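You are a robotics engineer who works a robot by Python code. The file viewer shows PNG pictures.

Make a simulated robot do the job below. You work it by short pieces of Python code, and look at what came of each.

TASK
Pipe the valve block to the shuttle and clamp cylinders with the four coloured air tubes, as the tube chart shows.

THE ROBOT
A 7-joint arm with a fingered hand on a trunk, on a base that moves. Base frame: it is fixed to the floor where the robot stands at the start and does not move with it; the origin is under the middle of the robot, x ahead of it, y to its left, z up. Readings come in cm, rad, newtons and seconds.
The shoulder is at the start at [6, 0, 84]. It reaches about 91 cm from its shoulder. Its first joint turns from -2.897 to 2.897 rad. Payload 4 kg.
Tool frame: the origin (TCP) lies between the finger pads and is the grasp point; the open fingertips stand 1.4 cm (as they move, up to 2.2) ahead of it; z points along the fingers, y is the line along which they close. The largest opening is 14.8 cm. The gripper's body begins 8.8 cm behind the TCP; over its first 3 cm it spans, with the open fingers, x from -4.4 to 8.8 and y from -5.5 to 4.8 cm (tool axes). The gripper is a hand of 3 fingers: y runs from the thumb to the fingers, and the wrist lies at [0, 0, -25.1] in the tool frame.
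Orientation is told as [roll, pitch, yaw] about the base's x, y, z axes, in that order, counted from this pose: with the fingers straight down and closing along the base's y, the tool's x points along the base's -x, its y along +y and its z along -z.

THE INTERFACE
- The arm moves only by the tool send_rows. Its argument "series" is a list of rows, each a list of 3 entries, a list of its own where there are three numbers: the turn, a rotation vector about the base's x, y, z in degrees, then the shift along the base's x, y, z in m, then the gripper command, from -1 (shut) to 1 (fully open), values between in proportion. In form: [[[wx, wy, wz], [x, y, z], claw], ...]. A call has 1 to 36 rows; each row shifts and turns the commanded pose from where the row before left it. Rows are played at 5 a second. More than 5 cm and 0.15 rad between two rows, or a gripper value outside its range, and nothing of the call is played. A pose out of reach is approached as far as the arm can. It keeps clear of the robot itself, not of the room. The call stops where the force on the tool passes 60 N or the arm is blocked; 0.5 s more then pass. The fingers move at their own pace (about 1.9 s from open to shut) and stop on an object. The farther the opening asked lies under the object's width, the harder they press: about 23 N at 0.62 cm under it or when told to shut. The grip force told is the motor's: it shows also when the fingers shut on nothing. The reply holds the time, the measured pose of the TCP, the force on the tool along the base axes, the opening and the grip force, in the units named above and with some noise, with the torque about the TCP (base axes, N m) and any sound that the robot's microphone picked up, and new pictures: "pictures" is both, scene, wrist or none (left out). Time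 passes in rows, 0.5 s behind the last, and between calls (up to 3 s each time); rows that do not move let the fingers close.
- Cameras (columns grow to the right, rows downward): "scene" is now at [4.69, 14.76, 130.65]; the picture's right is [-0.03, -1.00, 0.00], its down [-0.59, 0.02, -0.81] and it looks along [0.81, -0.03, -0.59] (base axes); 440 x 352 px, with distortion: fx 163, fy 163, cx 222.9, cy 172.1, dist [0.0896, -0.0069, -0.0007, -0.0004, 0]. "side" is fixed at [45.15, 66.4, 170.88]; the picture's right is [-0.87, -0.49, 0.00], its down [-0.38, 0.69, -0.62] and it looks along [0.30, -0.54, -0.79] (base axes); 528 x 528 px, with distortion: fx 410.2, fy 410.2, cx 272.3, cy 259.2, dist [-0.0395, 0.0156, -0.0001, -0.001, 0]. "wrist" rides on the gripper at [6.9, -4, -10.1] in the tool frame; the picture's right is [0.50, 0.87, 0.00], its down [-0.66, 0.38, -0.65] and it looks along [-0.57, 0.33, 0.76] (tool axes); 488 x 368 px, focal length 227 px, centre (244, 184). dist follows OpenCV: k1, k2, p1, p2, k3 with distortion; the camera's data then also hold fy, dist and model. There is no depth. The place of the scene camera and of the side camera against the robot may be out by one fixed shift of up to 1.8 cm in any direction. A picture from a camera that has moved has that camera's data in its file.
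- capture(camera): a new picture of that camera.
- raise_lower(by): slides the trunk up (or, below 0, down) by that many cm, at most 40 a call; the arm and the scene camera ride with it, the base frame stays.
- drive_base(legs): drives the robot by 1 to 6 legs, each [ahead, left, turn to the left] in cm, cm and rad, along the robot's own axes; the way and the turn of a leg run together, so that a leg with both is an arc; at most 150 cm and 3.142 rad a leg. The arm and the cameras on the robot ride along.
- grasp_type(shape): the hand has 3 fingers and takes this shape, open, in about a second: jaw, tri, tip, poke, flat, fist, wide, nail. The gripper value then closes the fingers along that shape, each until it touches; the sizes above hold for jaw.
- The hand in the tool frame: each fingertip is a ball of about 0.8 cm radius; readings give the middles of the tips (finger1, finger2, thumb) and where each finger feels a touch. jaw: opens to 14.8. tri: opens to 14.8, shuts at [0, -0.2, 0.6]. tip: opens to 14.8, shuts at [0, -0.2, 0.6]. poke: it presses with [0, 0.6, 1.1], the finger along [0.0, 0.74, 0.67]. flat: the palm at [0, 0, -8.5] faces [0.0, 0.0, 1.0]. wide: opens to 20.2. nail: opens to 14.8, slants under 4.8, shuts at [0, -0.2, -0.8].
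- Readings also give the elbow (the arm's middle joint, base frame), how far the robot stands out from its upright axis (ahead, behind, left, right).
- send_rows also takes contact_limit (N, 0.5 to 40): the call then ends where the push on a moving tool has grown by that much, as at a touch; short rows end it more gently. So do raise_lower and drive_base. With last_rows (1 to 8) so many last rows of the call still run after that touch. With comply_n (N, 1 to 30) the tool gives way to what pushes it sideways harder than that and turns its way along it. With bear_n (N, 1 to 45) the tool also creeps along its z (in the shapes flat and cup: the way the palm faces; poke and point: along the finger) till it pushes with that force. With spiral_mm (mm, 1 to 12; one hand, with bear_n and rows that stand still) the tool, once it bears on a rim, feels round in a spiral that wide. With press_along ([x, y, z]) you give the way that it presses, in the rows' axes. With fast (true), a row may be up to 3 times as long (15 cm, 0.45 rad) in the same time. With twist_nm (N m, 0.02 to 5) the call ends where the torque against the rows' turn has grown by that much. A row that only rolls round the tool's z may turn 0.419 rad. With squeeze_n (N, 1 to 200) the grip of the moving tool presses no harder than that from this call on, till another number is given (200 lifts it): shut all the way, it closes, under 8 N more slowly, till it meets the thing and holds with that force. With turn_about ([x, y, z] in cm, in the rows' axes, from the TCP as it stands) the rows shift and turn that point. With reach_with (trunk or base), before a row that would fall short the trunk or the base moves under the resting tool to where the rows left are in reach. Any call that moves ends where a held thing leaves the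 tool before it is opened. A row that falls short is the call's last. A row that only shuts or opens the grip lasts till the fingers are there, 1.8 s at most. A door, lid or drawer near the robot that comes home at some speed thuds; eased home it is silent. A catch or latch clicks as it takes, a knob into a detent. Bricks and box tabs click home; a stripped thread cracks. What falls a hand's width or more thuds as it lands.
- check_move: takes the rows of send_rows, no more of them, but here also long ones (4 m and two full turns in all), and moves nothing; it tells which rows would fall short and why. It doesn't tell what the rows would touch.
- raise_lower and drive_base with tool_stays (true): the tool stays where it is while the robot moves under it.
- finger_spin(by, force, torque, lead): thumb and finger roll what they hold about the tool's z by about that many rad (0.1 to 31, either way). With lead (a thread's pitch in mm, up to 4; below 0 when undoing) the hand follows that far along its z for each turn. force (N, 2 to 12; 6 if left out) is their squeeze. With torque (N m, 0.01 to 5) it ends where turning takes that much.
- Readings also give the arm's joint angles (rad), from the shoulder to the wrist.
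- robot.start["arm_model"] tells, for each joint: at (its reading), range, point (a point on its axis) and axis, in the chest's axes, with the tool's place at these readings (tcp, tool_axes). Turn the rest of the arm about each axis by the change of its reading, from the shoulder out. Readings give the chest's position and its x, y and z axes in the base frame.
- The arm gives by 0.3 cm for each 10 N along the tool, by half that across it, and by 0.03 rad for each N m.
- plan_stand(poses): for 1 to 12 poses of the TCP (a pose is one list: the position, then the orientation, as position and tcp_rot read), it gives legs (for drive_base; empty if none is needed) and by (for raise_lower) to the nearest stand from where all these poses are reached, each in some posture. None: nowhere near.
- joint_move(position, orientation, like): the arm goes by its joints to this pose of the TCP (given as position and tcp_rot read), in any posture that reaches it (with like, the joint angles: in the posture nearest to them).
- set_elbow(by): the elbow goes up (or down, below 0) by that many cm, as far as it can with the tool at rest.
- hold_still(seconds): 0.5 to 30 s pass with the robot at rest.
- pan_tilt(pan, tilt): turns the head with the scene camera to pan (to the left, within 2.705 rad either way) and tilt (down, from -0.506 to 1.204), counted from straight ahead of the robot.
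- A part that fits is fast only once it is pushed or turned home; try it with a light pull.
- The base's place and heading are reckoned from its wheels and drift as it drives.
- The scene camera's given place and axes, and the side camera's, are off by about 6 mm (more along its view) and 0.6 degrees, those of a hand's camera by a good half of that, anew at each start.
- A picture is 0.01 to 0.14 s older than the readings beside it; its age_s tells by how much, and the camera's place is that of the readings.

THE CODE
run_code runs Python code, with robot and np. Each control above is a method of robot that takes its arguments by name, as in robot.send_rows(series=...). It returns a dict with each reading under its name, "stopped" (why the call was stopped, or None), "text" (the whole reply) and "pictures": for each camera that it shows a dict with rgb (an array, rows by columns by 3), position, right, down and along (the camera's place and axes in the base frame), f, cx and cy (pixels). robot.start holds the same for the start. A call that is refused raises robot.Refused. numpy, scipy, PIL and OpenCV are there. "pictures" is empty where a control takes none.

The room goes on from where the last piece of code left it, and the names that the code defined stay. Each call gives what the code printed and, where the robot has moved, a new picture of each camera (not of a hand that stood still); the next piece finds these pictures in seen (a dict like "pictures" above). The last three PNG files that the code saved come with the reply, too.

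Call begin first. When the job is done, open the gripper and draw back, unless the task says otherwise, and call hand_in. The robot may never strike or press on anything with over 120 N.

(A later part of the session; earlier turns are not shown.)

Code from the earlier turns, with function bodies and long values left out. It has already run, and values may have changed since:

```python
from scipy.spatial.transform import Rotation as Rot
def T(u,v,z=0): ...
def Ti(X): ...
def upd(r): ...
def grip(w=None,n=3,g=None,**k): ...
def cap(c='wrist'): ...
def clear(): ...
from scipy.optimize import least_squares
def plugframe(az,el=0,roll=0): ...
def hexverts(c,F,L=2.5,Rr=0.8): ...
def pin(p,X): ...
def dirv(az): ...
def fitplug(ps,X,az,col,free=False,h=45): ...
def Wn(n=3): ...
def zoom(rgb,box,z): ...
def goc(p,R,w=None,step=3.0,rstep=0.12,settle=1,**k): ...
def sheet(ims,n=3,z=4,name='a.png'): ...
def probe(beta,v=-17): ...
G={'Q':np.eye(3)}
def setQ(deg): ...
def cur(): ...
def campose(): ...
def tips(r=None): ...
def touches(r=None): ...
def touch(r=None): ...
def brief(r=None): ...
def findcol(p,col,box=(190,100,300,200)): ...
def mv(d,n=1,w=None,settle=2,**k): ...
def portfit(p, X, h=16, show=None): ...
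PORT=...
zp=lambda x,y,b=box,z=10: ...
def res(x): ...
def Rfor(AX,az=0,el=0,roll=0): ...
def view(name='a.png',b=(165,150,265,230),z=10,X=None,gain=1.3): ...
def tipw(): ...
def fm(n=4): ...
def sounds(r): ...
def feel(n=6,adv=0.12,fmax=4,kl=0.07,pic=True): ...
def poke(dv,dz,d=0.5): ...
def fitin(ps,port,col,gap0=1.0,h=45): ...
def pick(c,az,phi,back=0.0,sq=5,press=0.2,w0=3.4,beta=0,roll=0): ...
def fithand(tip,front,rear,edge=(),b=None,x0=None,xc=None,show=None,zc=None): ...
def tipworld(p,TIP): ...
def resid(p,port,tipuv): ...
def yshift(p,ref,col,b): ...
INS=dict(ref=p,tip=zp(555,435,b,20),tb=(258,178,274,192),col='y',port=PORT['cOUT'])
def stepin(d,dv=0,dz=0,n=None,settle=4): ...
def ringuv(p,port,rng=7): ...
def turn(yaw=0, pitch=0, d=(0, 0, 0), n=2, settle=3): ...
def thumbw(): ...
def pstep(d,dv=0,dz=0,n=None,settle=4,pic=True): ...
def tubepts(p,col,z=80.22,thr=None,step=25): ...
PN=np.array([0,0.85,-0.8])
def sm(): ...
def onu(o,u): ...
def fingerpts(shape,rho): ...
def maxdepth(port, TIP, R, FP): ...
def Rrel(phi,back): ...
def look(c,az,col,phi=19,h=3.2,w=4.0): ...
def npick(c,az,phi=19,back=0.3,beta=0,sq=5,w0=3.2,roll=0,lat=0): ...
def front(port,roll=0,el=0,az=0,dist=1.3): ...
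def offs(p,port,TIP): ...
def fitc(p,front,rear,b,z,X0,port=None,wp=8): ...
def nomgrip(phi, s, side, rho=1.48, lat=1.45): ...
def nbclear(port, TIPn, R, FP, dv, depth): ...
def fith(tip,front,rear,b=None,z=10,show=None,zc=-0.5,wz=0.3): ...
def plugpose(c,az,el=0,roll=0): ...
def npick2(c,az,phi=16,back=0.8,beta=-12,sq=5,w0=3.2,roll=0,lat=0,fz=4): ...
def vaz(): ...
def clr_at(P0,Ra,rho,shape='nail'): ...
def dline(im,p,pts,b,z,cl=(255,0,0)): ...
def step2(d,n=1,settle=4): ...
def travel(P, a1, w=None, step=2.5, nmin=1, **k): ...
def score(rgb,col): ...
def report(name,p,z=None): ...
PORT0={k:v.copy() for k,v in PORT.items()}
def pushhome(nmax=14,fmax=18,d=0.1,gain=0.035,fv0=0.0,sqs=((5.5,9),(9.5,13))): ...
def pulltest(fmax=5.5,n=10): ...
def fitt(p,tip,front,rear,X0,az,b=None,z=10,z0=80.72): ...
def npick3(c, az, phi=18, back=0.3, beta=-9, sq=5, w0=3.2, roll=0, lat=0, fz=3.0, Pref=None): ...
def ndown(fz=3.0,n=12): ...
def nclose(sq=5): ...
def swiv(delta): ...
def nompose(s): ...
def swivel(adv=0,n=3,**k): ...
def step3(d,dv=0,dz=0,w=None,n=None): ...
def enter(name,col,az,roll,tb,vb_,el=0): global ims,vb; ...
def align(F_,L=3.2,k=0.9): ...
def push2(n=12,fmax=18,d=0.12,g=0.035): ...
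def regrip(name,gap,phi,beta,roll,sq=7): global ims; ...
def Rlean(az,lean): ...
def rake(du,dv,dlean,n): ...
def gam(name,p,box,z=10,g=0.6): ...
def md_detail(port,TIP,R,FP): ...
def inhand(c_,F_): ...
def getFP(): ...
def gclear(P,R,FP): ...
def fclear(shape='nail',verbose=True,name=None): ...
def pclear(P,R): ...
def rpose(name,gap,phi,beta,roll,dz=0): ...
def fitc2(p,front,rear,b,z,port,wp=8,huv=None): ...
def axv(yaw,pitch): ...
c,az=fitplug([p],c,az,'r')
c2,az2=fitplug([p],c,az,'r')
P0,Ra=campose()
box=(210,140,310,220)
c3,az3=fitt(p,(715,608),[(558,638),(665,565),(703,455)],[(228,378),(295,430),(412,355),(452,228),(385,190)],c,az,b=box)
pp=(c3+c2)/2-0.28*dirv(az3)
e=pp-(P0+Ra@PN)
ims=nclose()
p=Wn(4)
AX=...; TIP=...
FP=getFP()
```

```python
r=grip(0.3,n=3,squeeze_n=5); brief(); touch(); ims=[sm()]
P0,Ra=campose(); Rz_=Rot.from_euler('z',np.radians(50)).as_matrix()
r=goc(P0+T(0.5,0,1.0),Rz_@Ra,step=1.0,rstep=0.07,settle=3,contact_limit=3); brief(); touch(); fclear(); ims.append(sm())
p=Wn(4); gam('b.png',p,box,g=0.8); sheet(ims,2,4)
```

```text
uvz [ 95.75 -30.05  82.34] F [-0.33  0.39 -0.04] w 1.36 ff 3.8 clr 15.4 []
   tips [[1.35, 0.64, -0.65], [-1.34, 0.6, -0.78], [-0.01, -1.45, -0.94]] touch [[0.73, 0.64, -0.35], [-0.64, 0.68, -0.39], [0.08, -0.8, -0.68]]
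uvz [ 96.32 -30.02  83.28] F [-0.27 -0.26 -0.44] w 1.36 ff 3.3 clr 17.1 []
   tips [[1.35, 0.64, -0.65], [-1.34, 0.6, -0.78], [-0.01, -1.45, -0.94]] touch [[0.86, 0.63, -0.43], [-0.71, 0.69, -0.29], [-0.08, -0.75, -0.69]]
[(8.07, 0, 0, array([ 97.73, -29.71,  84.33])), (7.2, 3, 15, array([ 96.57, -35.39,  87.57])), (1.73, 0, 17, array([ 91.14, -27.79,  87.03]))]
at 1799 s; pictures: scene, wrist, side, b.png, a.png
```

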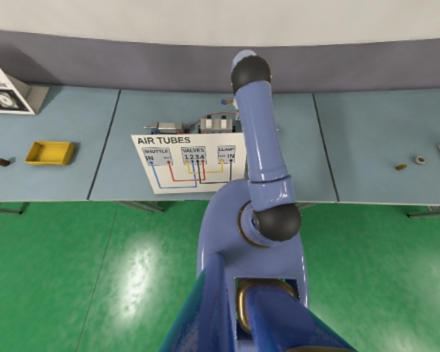

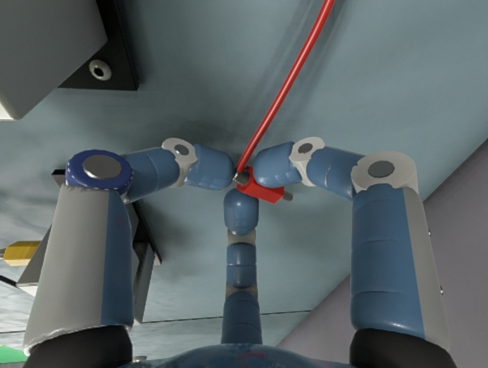

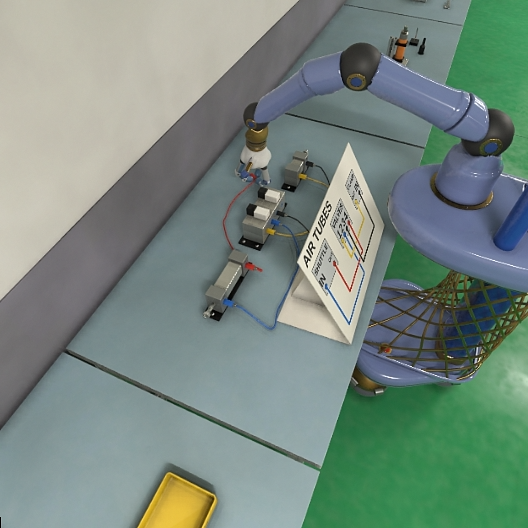

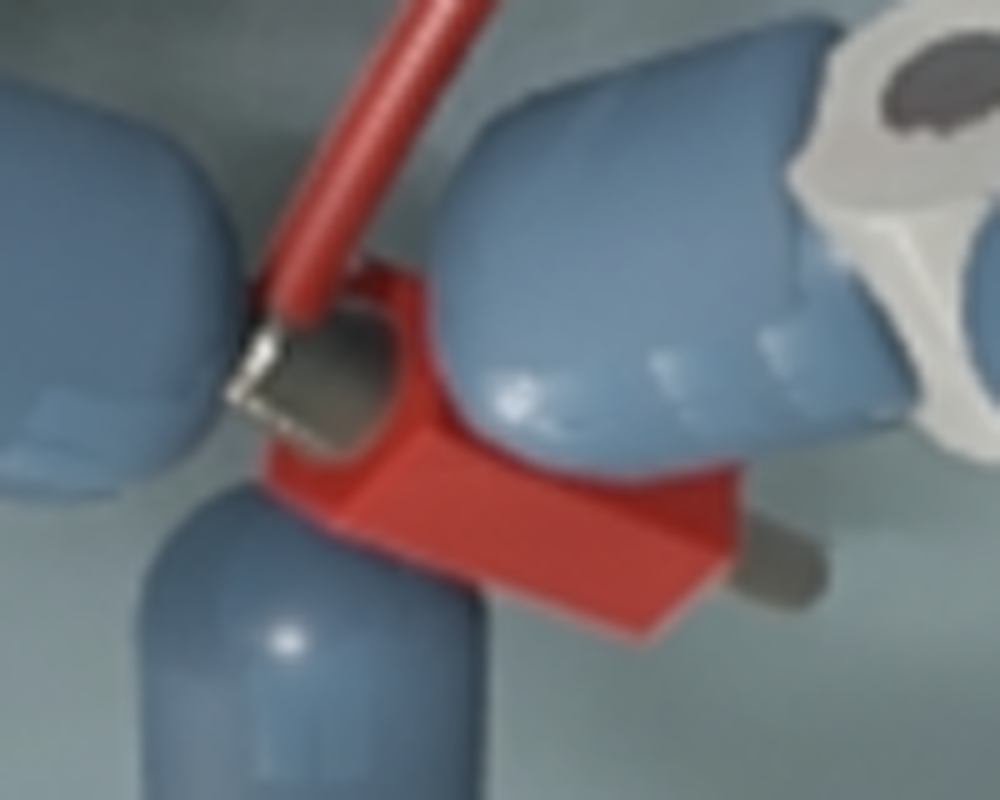

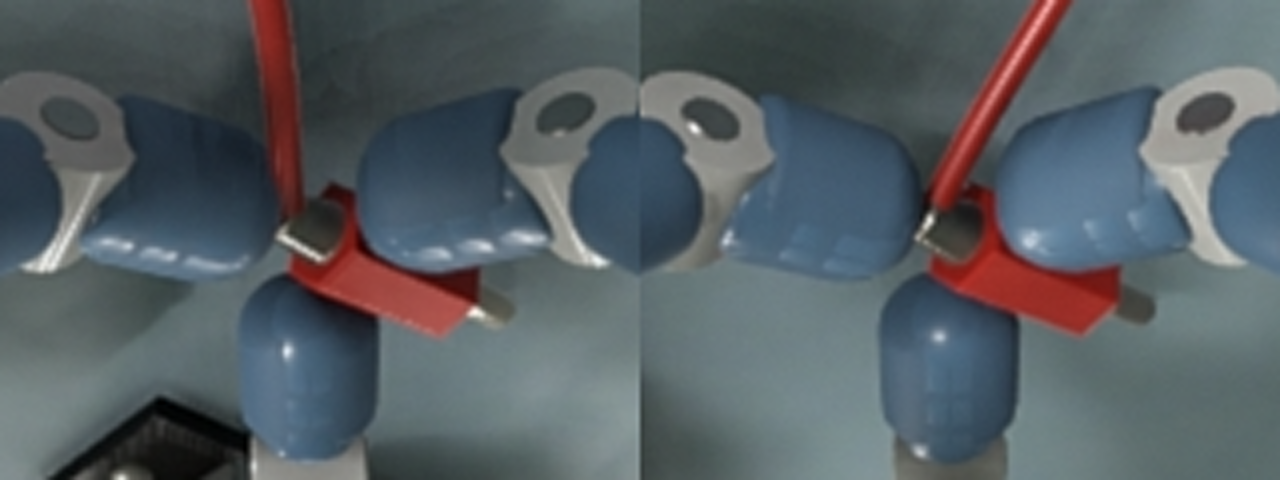

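```python
ss=[]
r=goc(*plugpose(T(95,-27,93),-45,-5,0),step=1.2,contact_limit=3); brief(); 
r=goc(*plugpose(T(90,-24,101),-45,-5,0),step=1.2,contact_limit=3); brief(); touch(); ss.append(cap('side')['rgb'][120:300,190:370])
r=goc(*plugpose(T(83,-22,102),-40,-8,5),step=1.0,settle=3,contact_limit=3); brief(); touch(); print(clear()); ss.append(cap('side')['rgb'][120:300,190:370])
sheet(ss,2,4)
```

```text
uvz [ 94.23 -26.49  92.42] F [ 0.44 -0.55 -0.6 ] w 1.36 ff 3.6 clr 21.7 []
uvz [ 89.17 -23.23 100.35] F [0.51 0.05 0.3 ] w 1.36 ff 3.5 clr 19.9 []
   tips [[1.35, 0.64, -0.65], [-1.34, 0.6, -0.78], [-0.01, -1.45, -0.94]] touch [[0.77, 0.59, -0.4], [-0.69, 0.66, -0.33], [-0.09, -0.8, -0.78]]
uvz [ 82.23 -21.53 101.49] F [-0.24  0.13 -0.39] w 1.36 ff 3.3 clr 13.1 []
   tips [[1.35, 0.64, -0.65], [-1.34, 0.6, -0.78], [-0.01, -1.45, -0.94]] touch [[0.79, 0.69, -0.34], [-0.69, 0.69, -0.34], [-0.04, -0.8, -0.64]]
[np.float64(32.2), np.float64(22.9), np.float64(13.1)]
at 1812 s; pictures: scene, wrist, side, a.png
```

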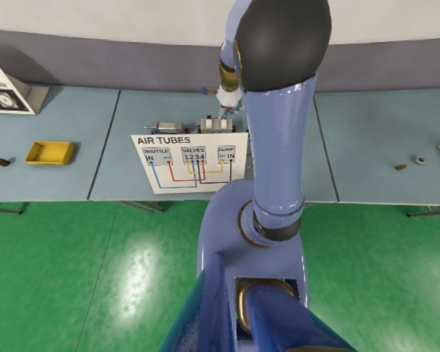

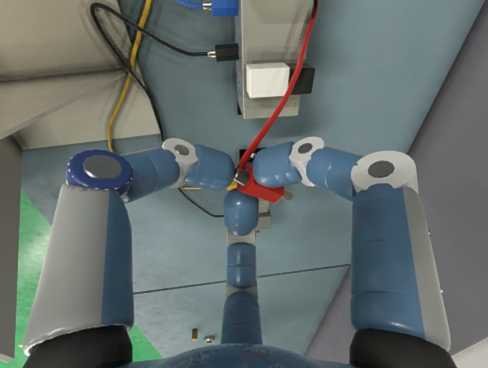

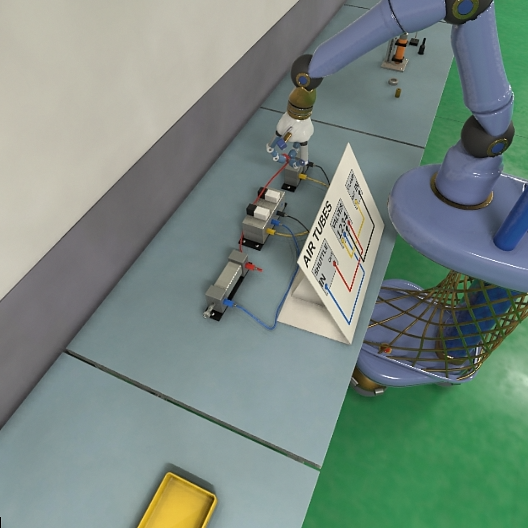

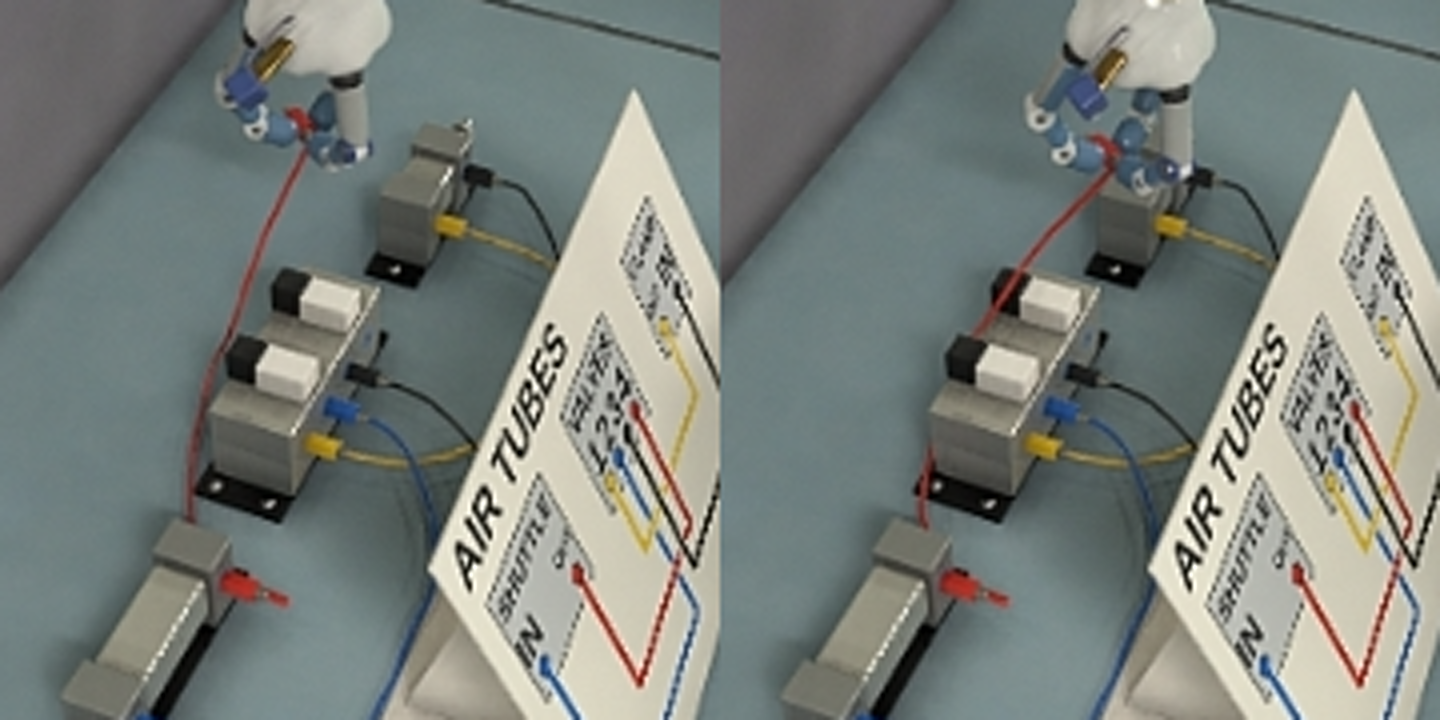

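```python
ss=[]
r=goc(*plugpose(T(87,-12,104),-45,-12,0),step=1.2,contact_limit=2.5); brief()
r=goc(*plugpose(T(85,-6,110),-45,-15,0),step=1.0,contact_limit=2.5); brief(); touch(); ss.append(cap('side')['rgb'][130:310,180:360])
r=goc(*plugpose(T(81,-8,116),-45,-15,0),step=0.8,settle=3,contact_limit=2); brief(); touch(); print(clear(),r['joint angles']); ss.append(cap('side')['rgb'][130:310,180:360])
sheet(ss,2,4)
```

```text
uvz [ 85.96 -11.35 103.49] F [ 0.13 -0.62  0.  ] w 1.35 ff 3.6 clr 17.9 []
uvz [ 84.1   -5.27 109.73] F [ 0.06  0.6  -0.3 ] w 1.35 ff 3.8 clr 16.8 []
   tips [[1.35, 0.64, -0.65], [-1.34, 0.6, -0.78], [-0.01, -1.45, -0.94]] touch [[0.67, 0.66, -0.33], [-0.78, 0.68, -0.35], [-0.04, -0.82, -0.74]]
uvz [ 80.3   -7.27 115.5 ] F [ 0.01 -0.2  -0.13] w 1.35 ff 3.7 clr 15.7 []
   tips [[1.35, 0.64, -0.65], [-1.34, 0.6, -0.78], [-0.01, -1.45, -0.94]] touch [[0.66, 0.74, -0.27], [-0.7, 0.7, -0.34], [-0.06, -0.83, -0.73]]
[np.float64(32.3), np.float64(35.8), np.float64(15.7)] [-0.75, 0.452, -0.333, 1.368, 0.182, 1.342, 1.035]
at 1824 s; pictures: scene, wrist, side, a.png
```

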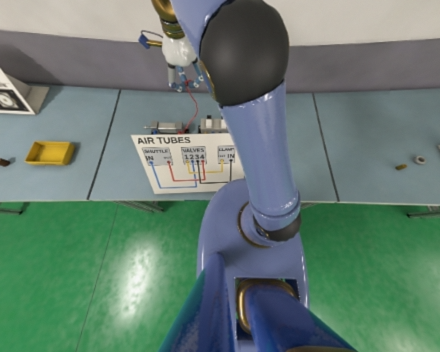

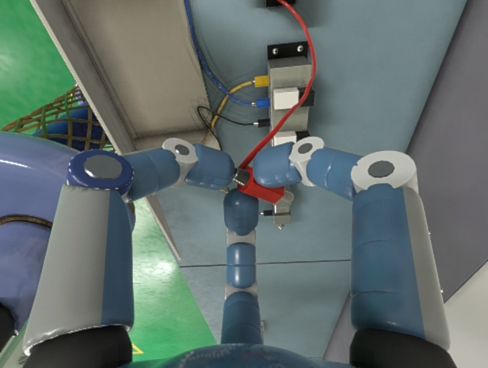

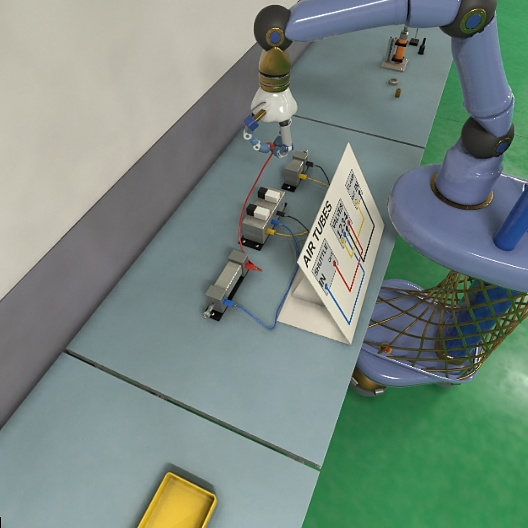

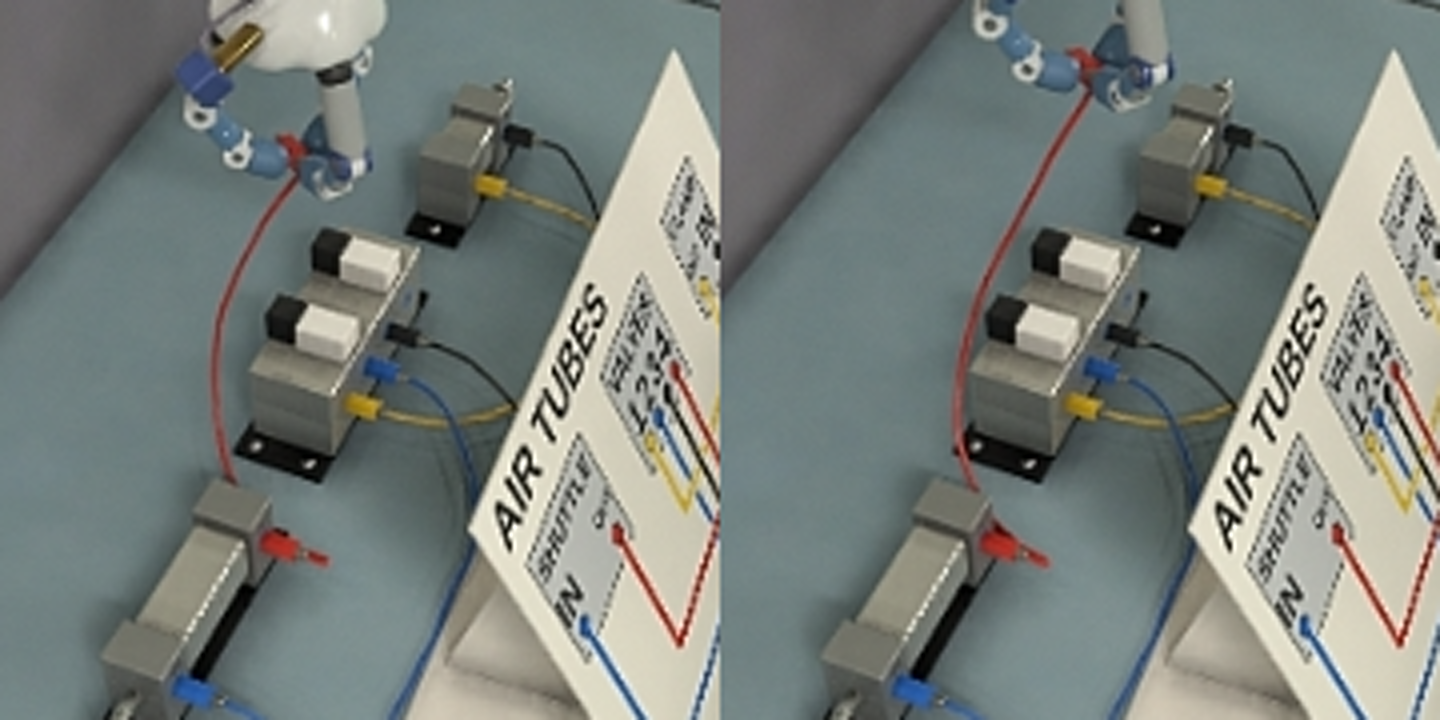

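```python
ss=[]
r=goc(*plugpose(T(79,-11,122),-45,-15,0),step=0.7,settle=3,contact_limit=1.5); brief(); touch(); ss.append(cap('side')['rgb'][110:290,180:360])
if not r['stopped']:
    r=goc(*plugpose(T(78,-21,118),-45,-15,0),step=0.8,settle=3,contact_limit=1.5); brief(); touch(); print(clear()); ss.append(cap('side')['rgb'][110:290,180:360])
sheet(ss,2,4)
```

```text
uvz [ 78.18 -10.32 121.77] F [-0.3  -0.11 -0.03] w 1.35 ff 3.7 clr 18.8 []
   tips [[1.35, 0.64, -0.65], [-1.34, 0.6, -0.78], [-0.01, -1.45, -0.94]] touch [[0.64, 0.67, -0.24], [-0.73, 0.71, -0.31], [-0.08, -0.81, -0.67]]
uvz [ 77.24 -20.34 117.45] F [-0.13  0.45 -0.32] w 1.35 ff 3.4 clr 14.5 []
   tips [[1.35, 0.64, -0.65], [-1.34, 0.6, -0.78], [-0.01, -1.45, -0.94]] touch [[0.71, 0.69, -0.2], [-0.73, 0.66, -0.33], [-0.07, -0.85, -0.74]]
[np.float64(32.8), np.float64(37.5), np.float64(14.5)]
at 1833 s; pictures: scene, wrist, side, a.png
```

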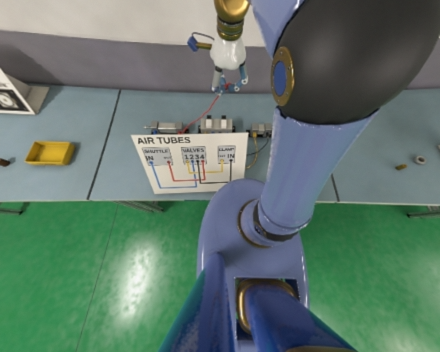

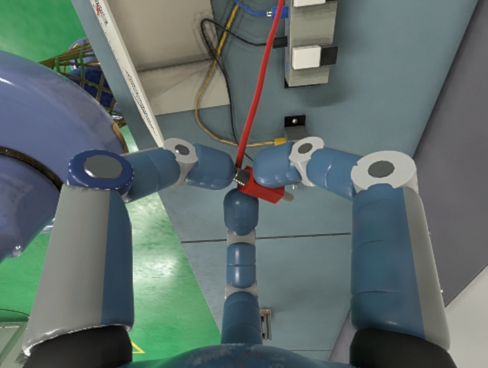

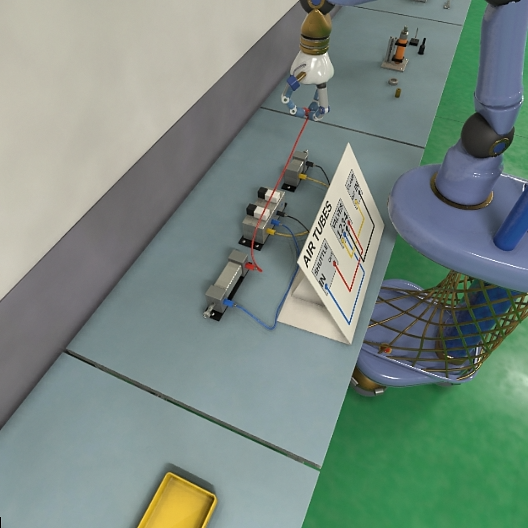

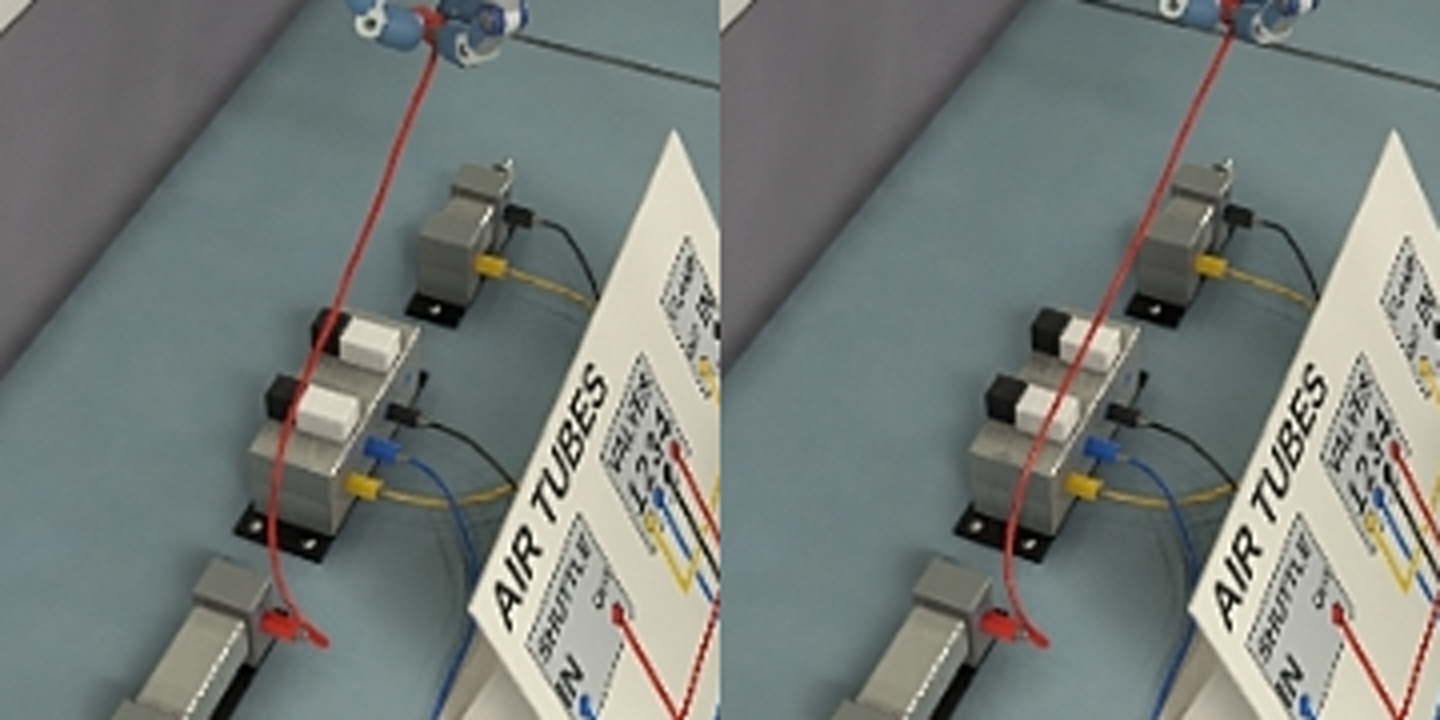

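```python
ss=[]
S_=T(80.5,2.7,84.3)
for u,v,z in((74,-22,118.5),(72,-24.5,118.3)):
    print('r',np.linalg.norm(T(u,v,z)-S_))
    r=goc(*plugpose(T(u,v,z),-45,-15,0),step=0.5,settle=3,contact_limit=1.2); brief(); touch(); ss.append(cap('side')['rgb'][110:290,180:360])
    if r['stopped'] or np.linalg.norm(r['mean force'])>1.0: break
sheet(ss,2,4)
```

```text
r 42.68465766525486
uvz [ 73.04 -21.35 118.01] F [ 0.39  0.04 -0.21] w 1.35 ff 3.5 clr 12.9 []
   tips [[1.35, 0.64, -0.65], [-1.34, 0.6, -0.78], [-0.01, -1.45, -0.94]] touch [[0.67, 0.66, -0.33], [-0.74, 0.68, -0.29], [-0.08, -0.79, -0.68]]
r 44.363160392379626
uvz [ 70.99 -23.77 118.04] F [ 0.01  0.84 -0.6 ] w 1.3 ff 3.8 clr 12.3 []
   tips [[1.35, 0.64, -0.65], [-1.34, 0.6, -0.78], [-0.01, -1.45, -0.94]] touch [[0.7, 0.74, -0.26], [-0.67, 0.67, -0.32], [-0.07, -0.7, -0.71]]
at 1838 s; pictures: scene, wrist, side, a.png
```

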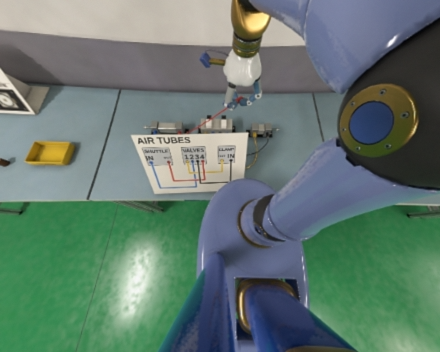

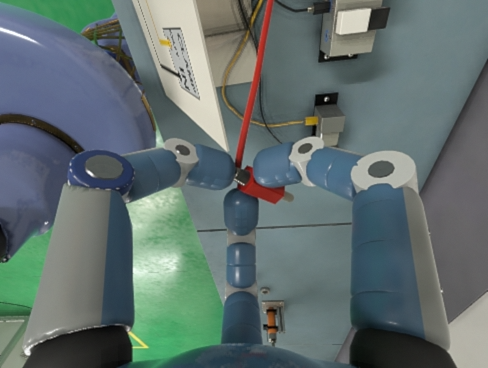

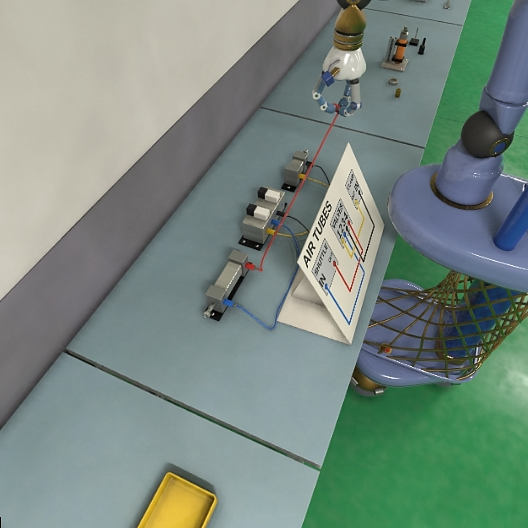

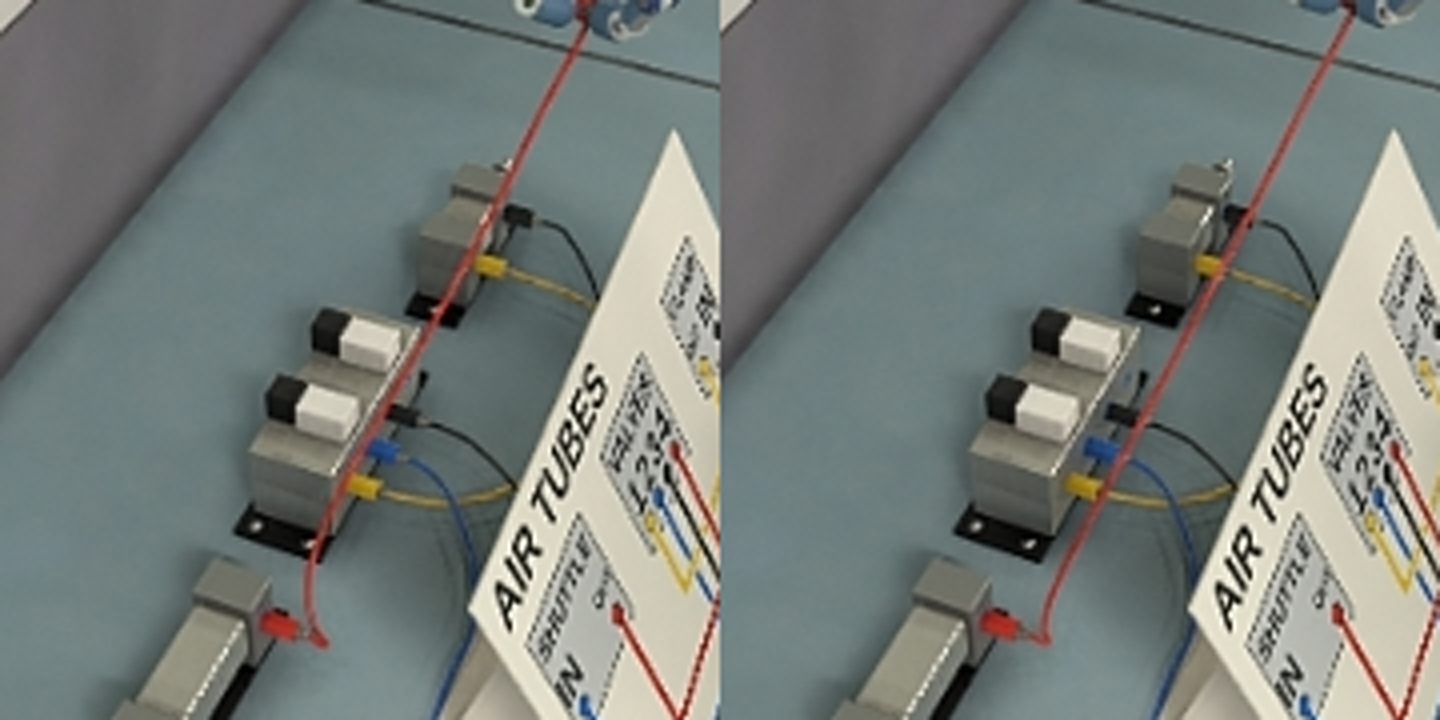

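```python
ss=[]
for u,v,z,a_,e_,ro in((76,-24,115.5,-45,-15,0),(80,-29,109,-40,-13,0),(80.5,-33,101,-30,-10,5),(80,-33,95,0,-6,12)):
    r=goc(*plugpose(T(u,v,z),a_,e_,ro),step=1.0,rstep=0.06,settle=2,contact_limit=2); brief(); print('   r %.1f'%np.linalg.norm(T(u,v,z)-S_),clear(),r['joint angles'],Ti(np.array(r['elbow']))); 
    if r['stopped'] or min(clear())<8: break
touch(); ss.append(cap('side')['rgb'][110:290,180:360]); sheet(ss,1,5)
```

```text
uvz [ 75.3  -23.31 115.32] F [-0.45 -0.39 -0.21] w 1.29 ff 3.3 clr 11.5 []
   r 41.3 [np.float64(32.8), np.float64(35.1), np.float64(11.5)] [-0.597, 0.119, -0.408, 1.829, 0.093, 1.199, 0.784] [ 44.26 -30.04 148.26]
uvz [ 79.15 -28.75 108.63] F [ 0.02  0.05 -0.05] w 1.29 ff 3.8 clr 10.7 []
   r 40.2 [np.float64(32.7), np.float64(29.5), np.float64(10.7)] [-0.522, 0.284, -0.51, 1.854, 0.182, 1.038, 0.482] [ 49.13 -28.02 146.91]
uvz [ 79.65 -32.58 100.53] F [ 0.08 -0.03  0.19] w 1.3 ff 3.2 clr 10.8 []
   r 39.4 [np.float64(32.4), np.float64(21.6), np.float64(10.8)] [-0.33, 0.358, -0.424, 2.039, 0.335, 0.702, 0.058] [ 51.98 -29.58 145.88]
uvz [ 78.99 -33.1   94.41] F [ 0.3  -0.35 -0.08] w 1.3 ff 3.5 clr 10.7 []
   r 37.3 [np.float64(31.7), np.float64(17.2), np.float64(10.7)] [0.056, 0.463, -0.112, 2.11, 0.583, 0.555, -0.798] [ 55.54 -34.3  143.95]
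   tips [[1.35, 0.64, -0.65], [-1.34, 0.6, -0.78], [-0.01, -1.45, -0.94]] touch [[0.71, 0.67, -0.29], [-0.73, 0.78, -0.32], [-0.09, -0.71, -0.68]]
at 1852 s; pictures: scene, wrist, side, a.png
```

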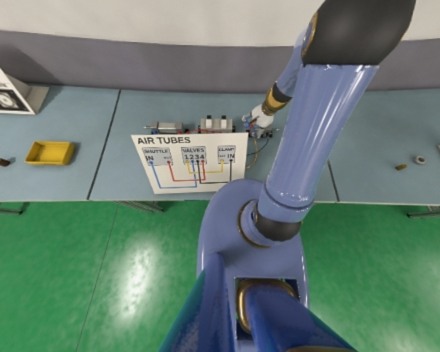

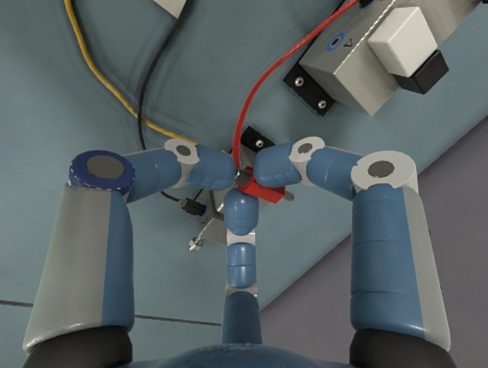

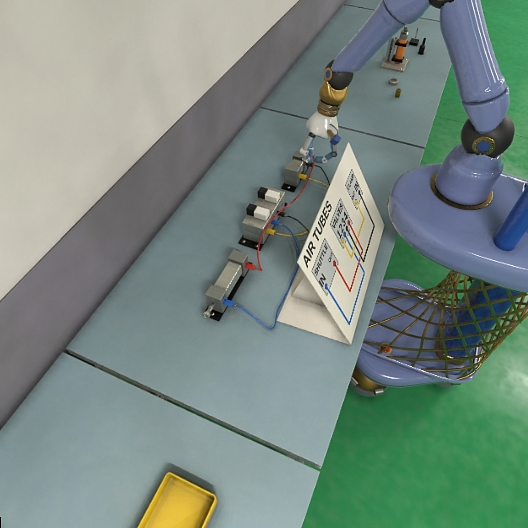

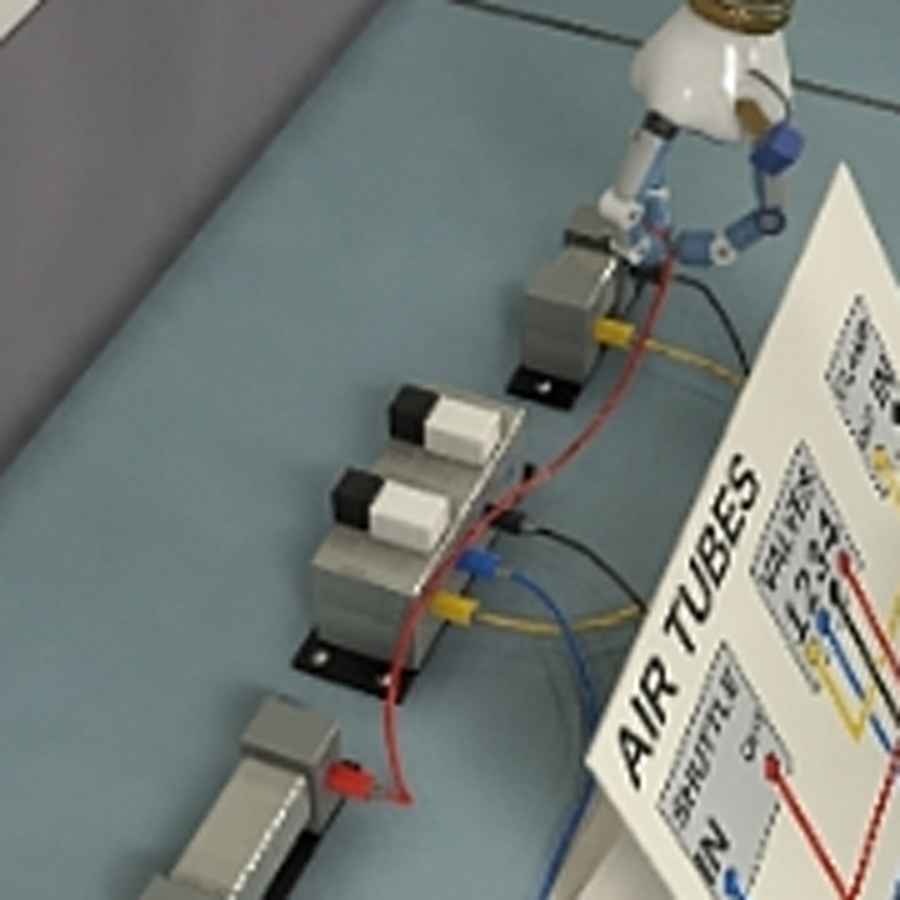

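```python
ss=[]
for u,v,z,a_,e_,ro in((78.5,-31,89,5,-6,18),(79.3,-26,87,4,-4,24)):
    r=goc(*plugpose(T(u,v,z),a_,e_,ro),step=0.8,rstep=0.05,settle=3,contact_limit=2); brief(); P0,Ra=campose(); print(clear(),gclear(P0,Ra,FP),Ti(np.array(r['elbow']))); fclear()
    ss.append(cap('side')['rgb'][130:290,210:370])
    if r['stopped'] or min(clear())<6: break
touch(); sheet(ss,2,4.5)
```

```text
uvz [ 77.67 -31.2   88.32] F [ 0.12 -0.22 -0.67] w 1.3 ff 3.5 clr 10.5 []
[np.float64(30.2), np.float64(13.3), np.float64(10.5)] (11.63, array([ 78.47, -28.42,  91.03]), 'cam', array([ 71.2 , -29.03,  99.07]), 9.2) [ 59.51 -37.23 140.49]
[(6.66, 0, 8, array([ 78.7 , -28.98,  91.06])), (3.49, 3, 8, array([ 80.2 , -34.87,  89.14])), (7.7, 3, 0, array([ 76.33, -32.35,  88.94]))]
uvz [ 78.13 -25.98  86.52] F [-0.01  0.31  0.15] w 1.3 ff 4.2 clr 8.6 []
[np.float64(29.1), np.float64(9.9), np.float64(8.6)] (7.64, array([ 74.27, -27.52,  87.35]), 'cam', array([ 71.69, -24.97,  97.28]), 6.0) [ 61.4  -39.74 137.88]
[(4.32, 0, 7, array([ 79.33, -24.44,  89.34])), (3.24, 3, 17, array([ 81.74, -32.52,  89.06])), (6.55, 0, 0, array([ 76.99, -27.29,  87.  ]))]
   tips [[1.35, 0.64, -0.65], [-1.34, 0.6, -0.78], [-0.01, -1.45, -0.94]] touch [[0.63, 0.54, -0.46], [-0.74, 0.73, -0.23], [0.08, -0.7, -0.7]]
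at 1858 s; pictures: scene, wrist, side, a.png
```

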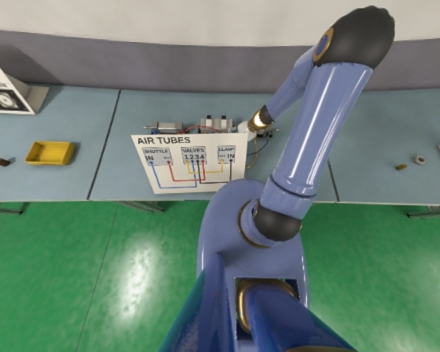

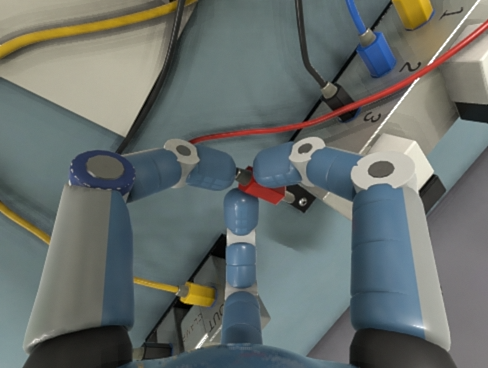

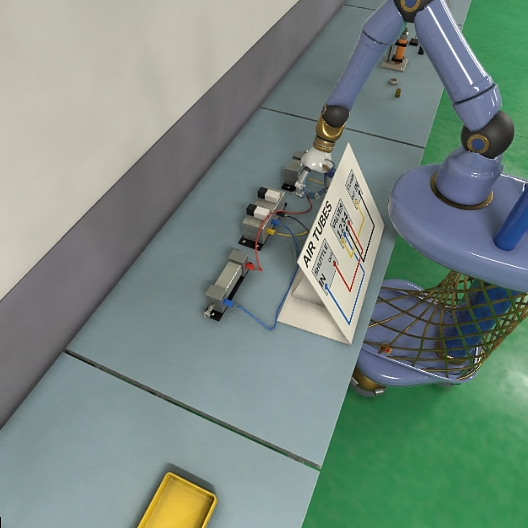

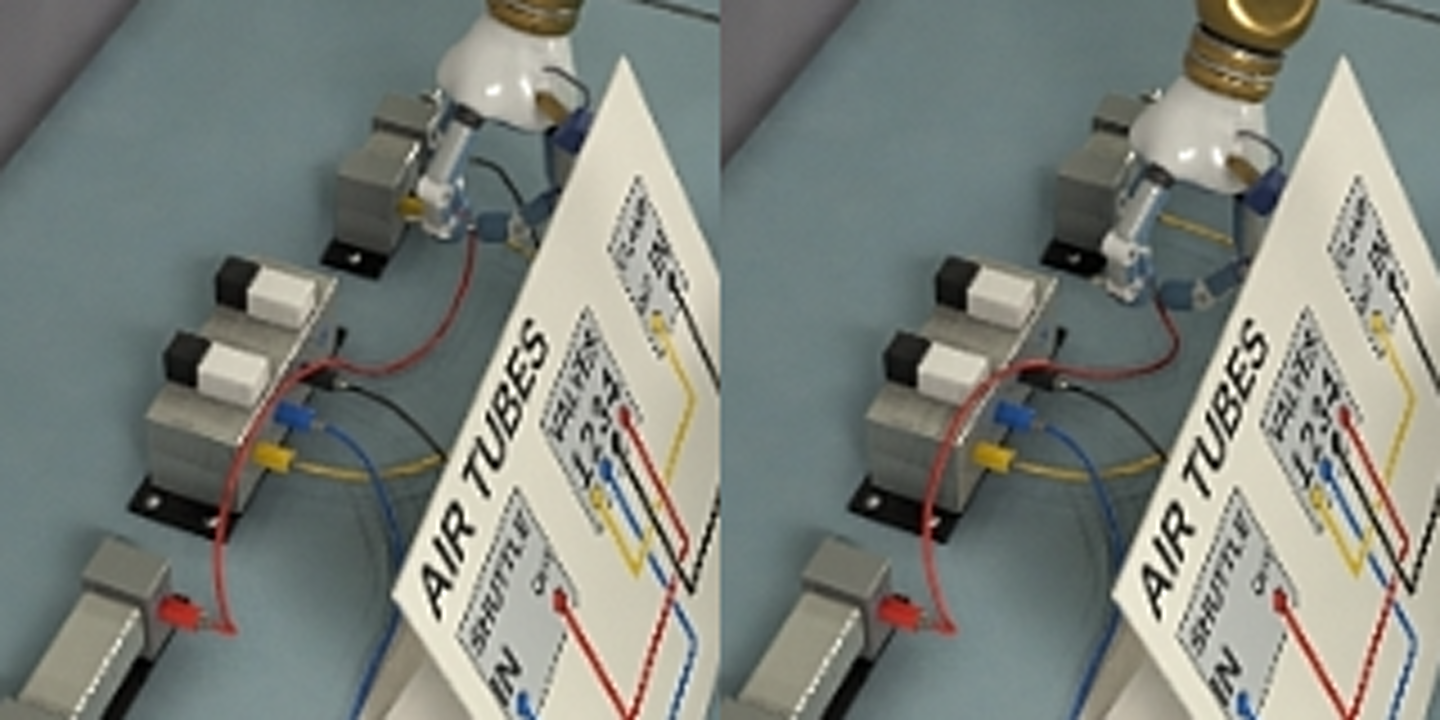

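```python
r=goc(*plugpose(T(79.9,-24.3,84.6),1,-2,27),step=0.6,rstep=0.04,settle=2,contact_limit=2); brief(); fclear()
r=goc(*plugpose(T(80.0,-22.3,84.3),0,-1,28),step=0.5,rstep=0.04,settle=3,contact_limit=2); brief(); P0,Ra=campose(); print(clear(),gclear(P0,Ra,FP)); fclear(); touch()
p=Wn(5); a4=report('v4',p); box=(220,150,320,230); gam('b.png',p,box,g=0.8);
```

```text
uvz [ 78.8  -24.31  84.37] F [-0.12 -0.19  0.9 ] w 1.21 ff 3.4 clr 8.3 ['stopped in row 7: the held thing left the tool; the commanded pose is ']
uvz [ 78.8  -24.31  84.37] F [-0.12 -0.19  0.9 ] w 1.21 ff 3.4 clr 8.3 ['stopped in row 7: the held thing left the tool; the commanded pose is ']
[(3.11, 0, 8, array([ 80.04, -22.67,  87.32])), (3.22, 0, 6, array([ 80.84, -27.85,  84.6 ])), (5.58, 0, 0, array([ 77.69, -25.47,  84.67]))]
uvz [ 79.07 -22.14  83.76] F [-0.22 -0.02 -0.11] w 1.21 ff 3.5 clr 6.9 []
[np.float64(28.0), np.float64(6.9), np.float64(6.9)] (4.16, array([ 72.68, -24.54,  85.95]), 'cam', array([ 72.09, -21.17,  94.24]), 4.1)
[(2.93, 0, 10, array([ 80.22, -20.61,  87.33])), (2.13, 0, 8, array([ 81.15, -26.19,  84.04])), (5.45, 0, 0, array([ 77.82, -23.27,  84.11]))]
   tips [[1.36, 0.62, -0.71], [-1.33, 0.45, -0.82], [-0.02, -1.28, -0.89]] touch [[0.69, 0.68, -0.19], [-0.71, 0.67, -0.23], None]
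v4 old [ 83.92 -22.22  84.27] new [ 83.76 -22.19  84.27] q 0.94
at 1862 s; pictures: scene, wrist, side, b.png
```

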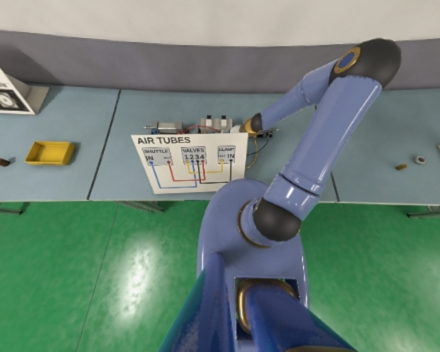

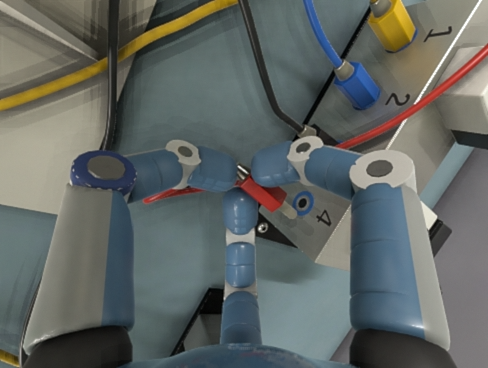

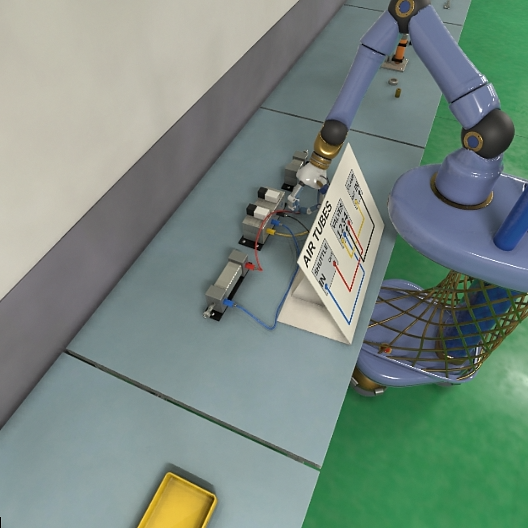

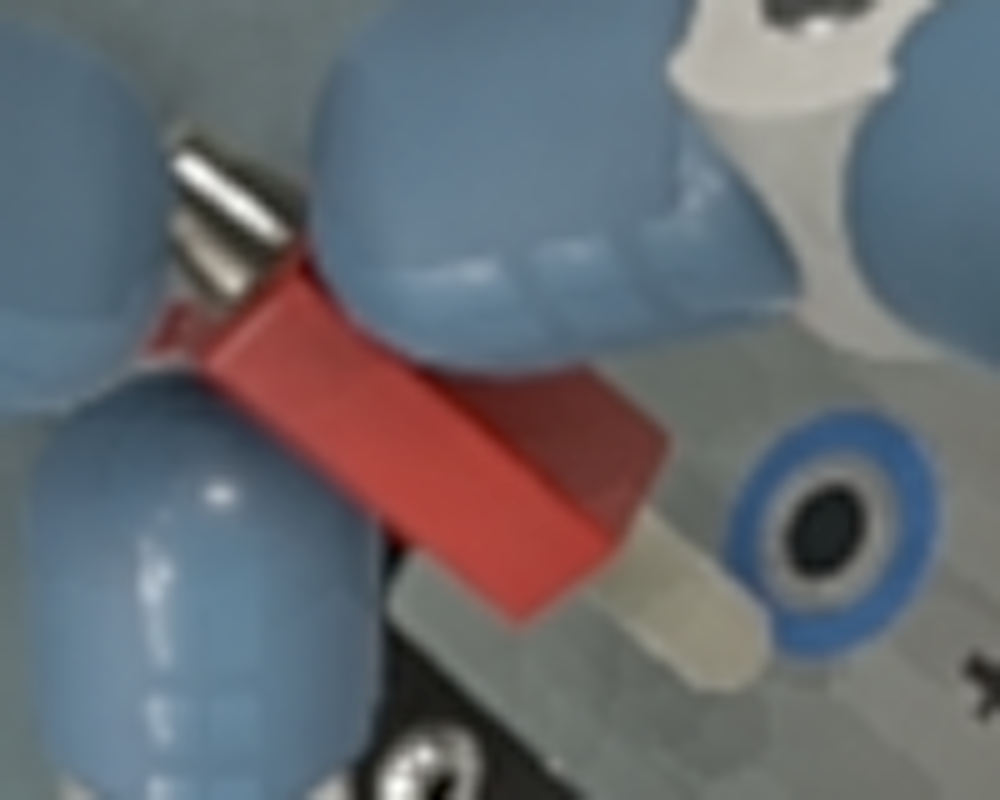

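```python
def fith2(tip,front,rear,b,z=10,zc=-0.3,wz=1):
    CTv=G['CT']
    def res(x):
        F=plugframe(np.pi/2+x[3],x[4],x[5]); c_=x[:3]; V=pin(CTv,hexverts(c_,F,2.38,.77)); e=[]
        if tip is not None: e=list((pin(CTv,c_+F[:,0]*(1.19+1.45-.25))[0]-zp(*tip,b,z)))
        for pts,VV in((front,V[6:]),(rear,V[:6])):
            for q_ in pts:
                d=VV-zp(*q_,b,z); e+=list(d[np.argmin((d**2).sum(1))])
        return np.r_[e,(x[2]-zc)*wz]
    S=sorted([least_squares(res,[0,1.2,zc,a0,p0,r0]) for r0 in(-0.4,-.15,0.1,0.4) for a0 in(-0.3,0.3) for p0 in(-.3,0,.3)],key=lambda s:s.cost); s_=S[0]; x=s_.x; F=plugframe(np.pi/2+x[3],x[4],x[5])
    TIP=x[:3]+F[:,0]*2.64; AX=F[:,0]; tp=tips()
    print('c',x[:3],'yaw %.1f pitch %.1f roll %.1f'%tuple(np.degrees(x[3:])),'rms %.2f'%np.sqrt(np.mean(s_.fun**2)),'tip',TIP,'s',(TIP-tp)@AX,'lat',np.linalg.norm(np.cross(tp-TIP,AX),axis=1))
    return TIP,AX,x[:3],F
TIP,AX,ch_,Fh=fith2((722,640),[(518,632),(612,552),(670,440)],[(200,365),(297,270)],box)
P0,Ra=campose(); a_=Ti(Ra@AX*100)/100; print('world az,el',np.degrees(np.arctan2(a_[1],a_[0])),np.degrees(np.arcsin(a_[2])),'tip',Ti(P0+Ra@TIP))
FP=getFP()
for el in(0,5,10,15):
  print(el,[(az_,[x[0] for x in md_detail(PORT0['v4'],TIP,Rfor(AX,az_,el,26),FP)],round(float(nbclear(PORT0['v4'],TIP,Rfor(AX,az_,el,26),FP,3.84,0.5)),2)) for az_ in(-5,0)])
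```

```text
c [-0.12  1.27 -0.39] yaw 9.4 pitch -13.8 roll -1.6 rms 0.34 tip [-0.54  3.8  -1.02] s [3.43 3.13 4.98] lat [1.45 1.44 1.14]
world az,el -13.31508636245495 22.14860395858486 tip [ 82.54 -23.07  85.31]
0 [(-5, [0.06, 0.66], 0.81), (0, [0.34, 0.49], 0.93)]
5 [(-5, [0.34, 0.71], 0.58), (0, [0.63, 0.54], 0.72)]
10 [(-5, [0.62, 0.75], 0.35), (0, [0.91, 0.58], 0.49)]
15 [(-5, [0.91, 0.79], 0.12), (0, [1.19, 0.61], 0.27)]
at 1862 s; pictures: none, as the robot has not moved
```

```python
PORT['v4']=T(83.95,-22.2,84.18)
R=Rfor(AX,-1,5,26); tgt=PORT['v4']-dirv(0)*1.3-R@TIP
X=np.array([Ti(tgt+R@x) for x in FP[:,:3]]); print('lowest finger',(X[:,2]-FP[:,3]).min(),'front',(X[:,0]+FP[:,3]).max())
r=goc(tgt,R,step=0.3,rstep=0.035,settle=3,contact_limit=2); brief(); print(clear()); fclear(); touch()
p=Wn(5); a4=report('v4',p); gam('b.png',p,box,g=0.8);
```

```text
lowest finger 82.63065230086485 front 83.80425979947508
uvz [ 78.65 -21.98  83.93] F [-0.05 -0.43  0.12] w 1.03 ff 5.6 clr 12.1 []
[np.float64(25.5), np.float64(12.1), np.float64(13.3)]
[(2.02, 2, 17, array([ 81.45, -19.42,  89.85])), (1.59, 0, 13, array([ 82.04, -26.82,  84.76])), (5.51, 0, 0, array([ 77.76, -23.1 ,  84.87]))]
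   tips [[1.36, 0.62, -0.71], [-1.33, 0.45, -0.82], [-0.04, -1.17, -0.9]] touch [[0.7, 0.71, -0.07], [-0.74, 0.67, -0.2], [0.17, -0.6, -0.19]]
v4 old [ 83.95 -22.2   84.18] new [ 83.8  -22.18  84.18] q 0.99
at 1865 s; pictures: scene, wrist, side, b.png
```

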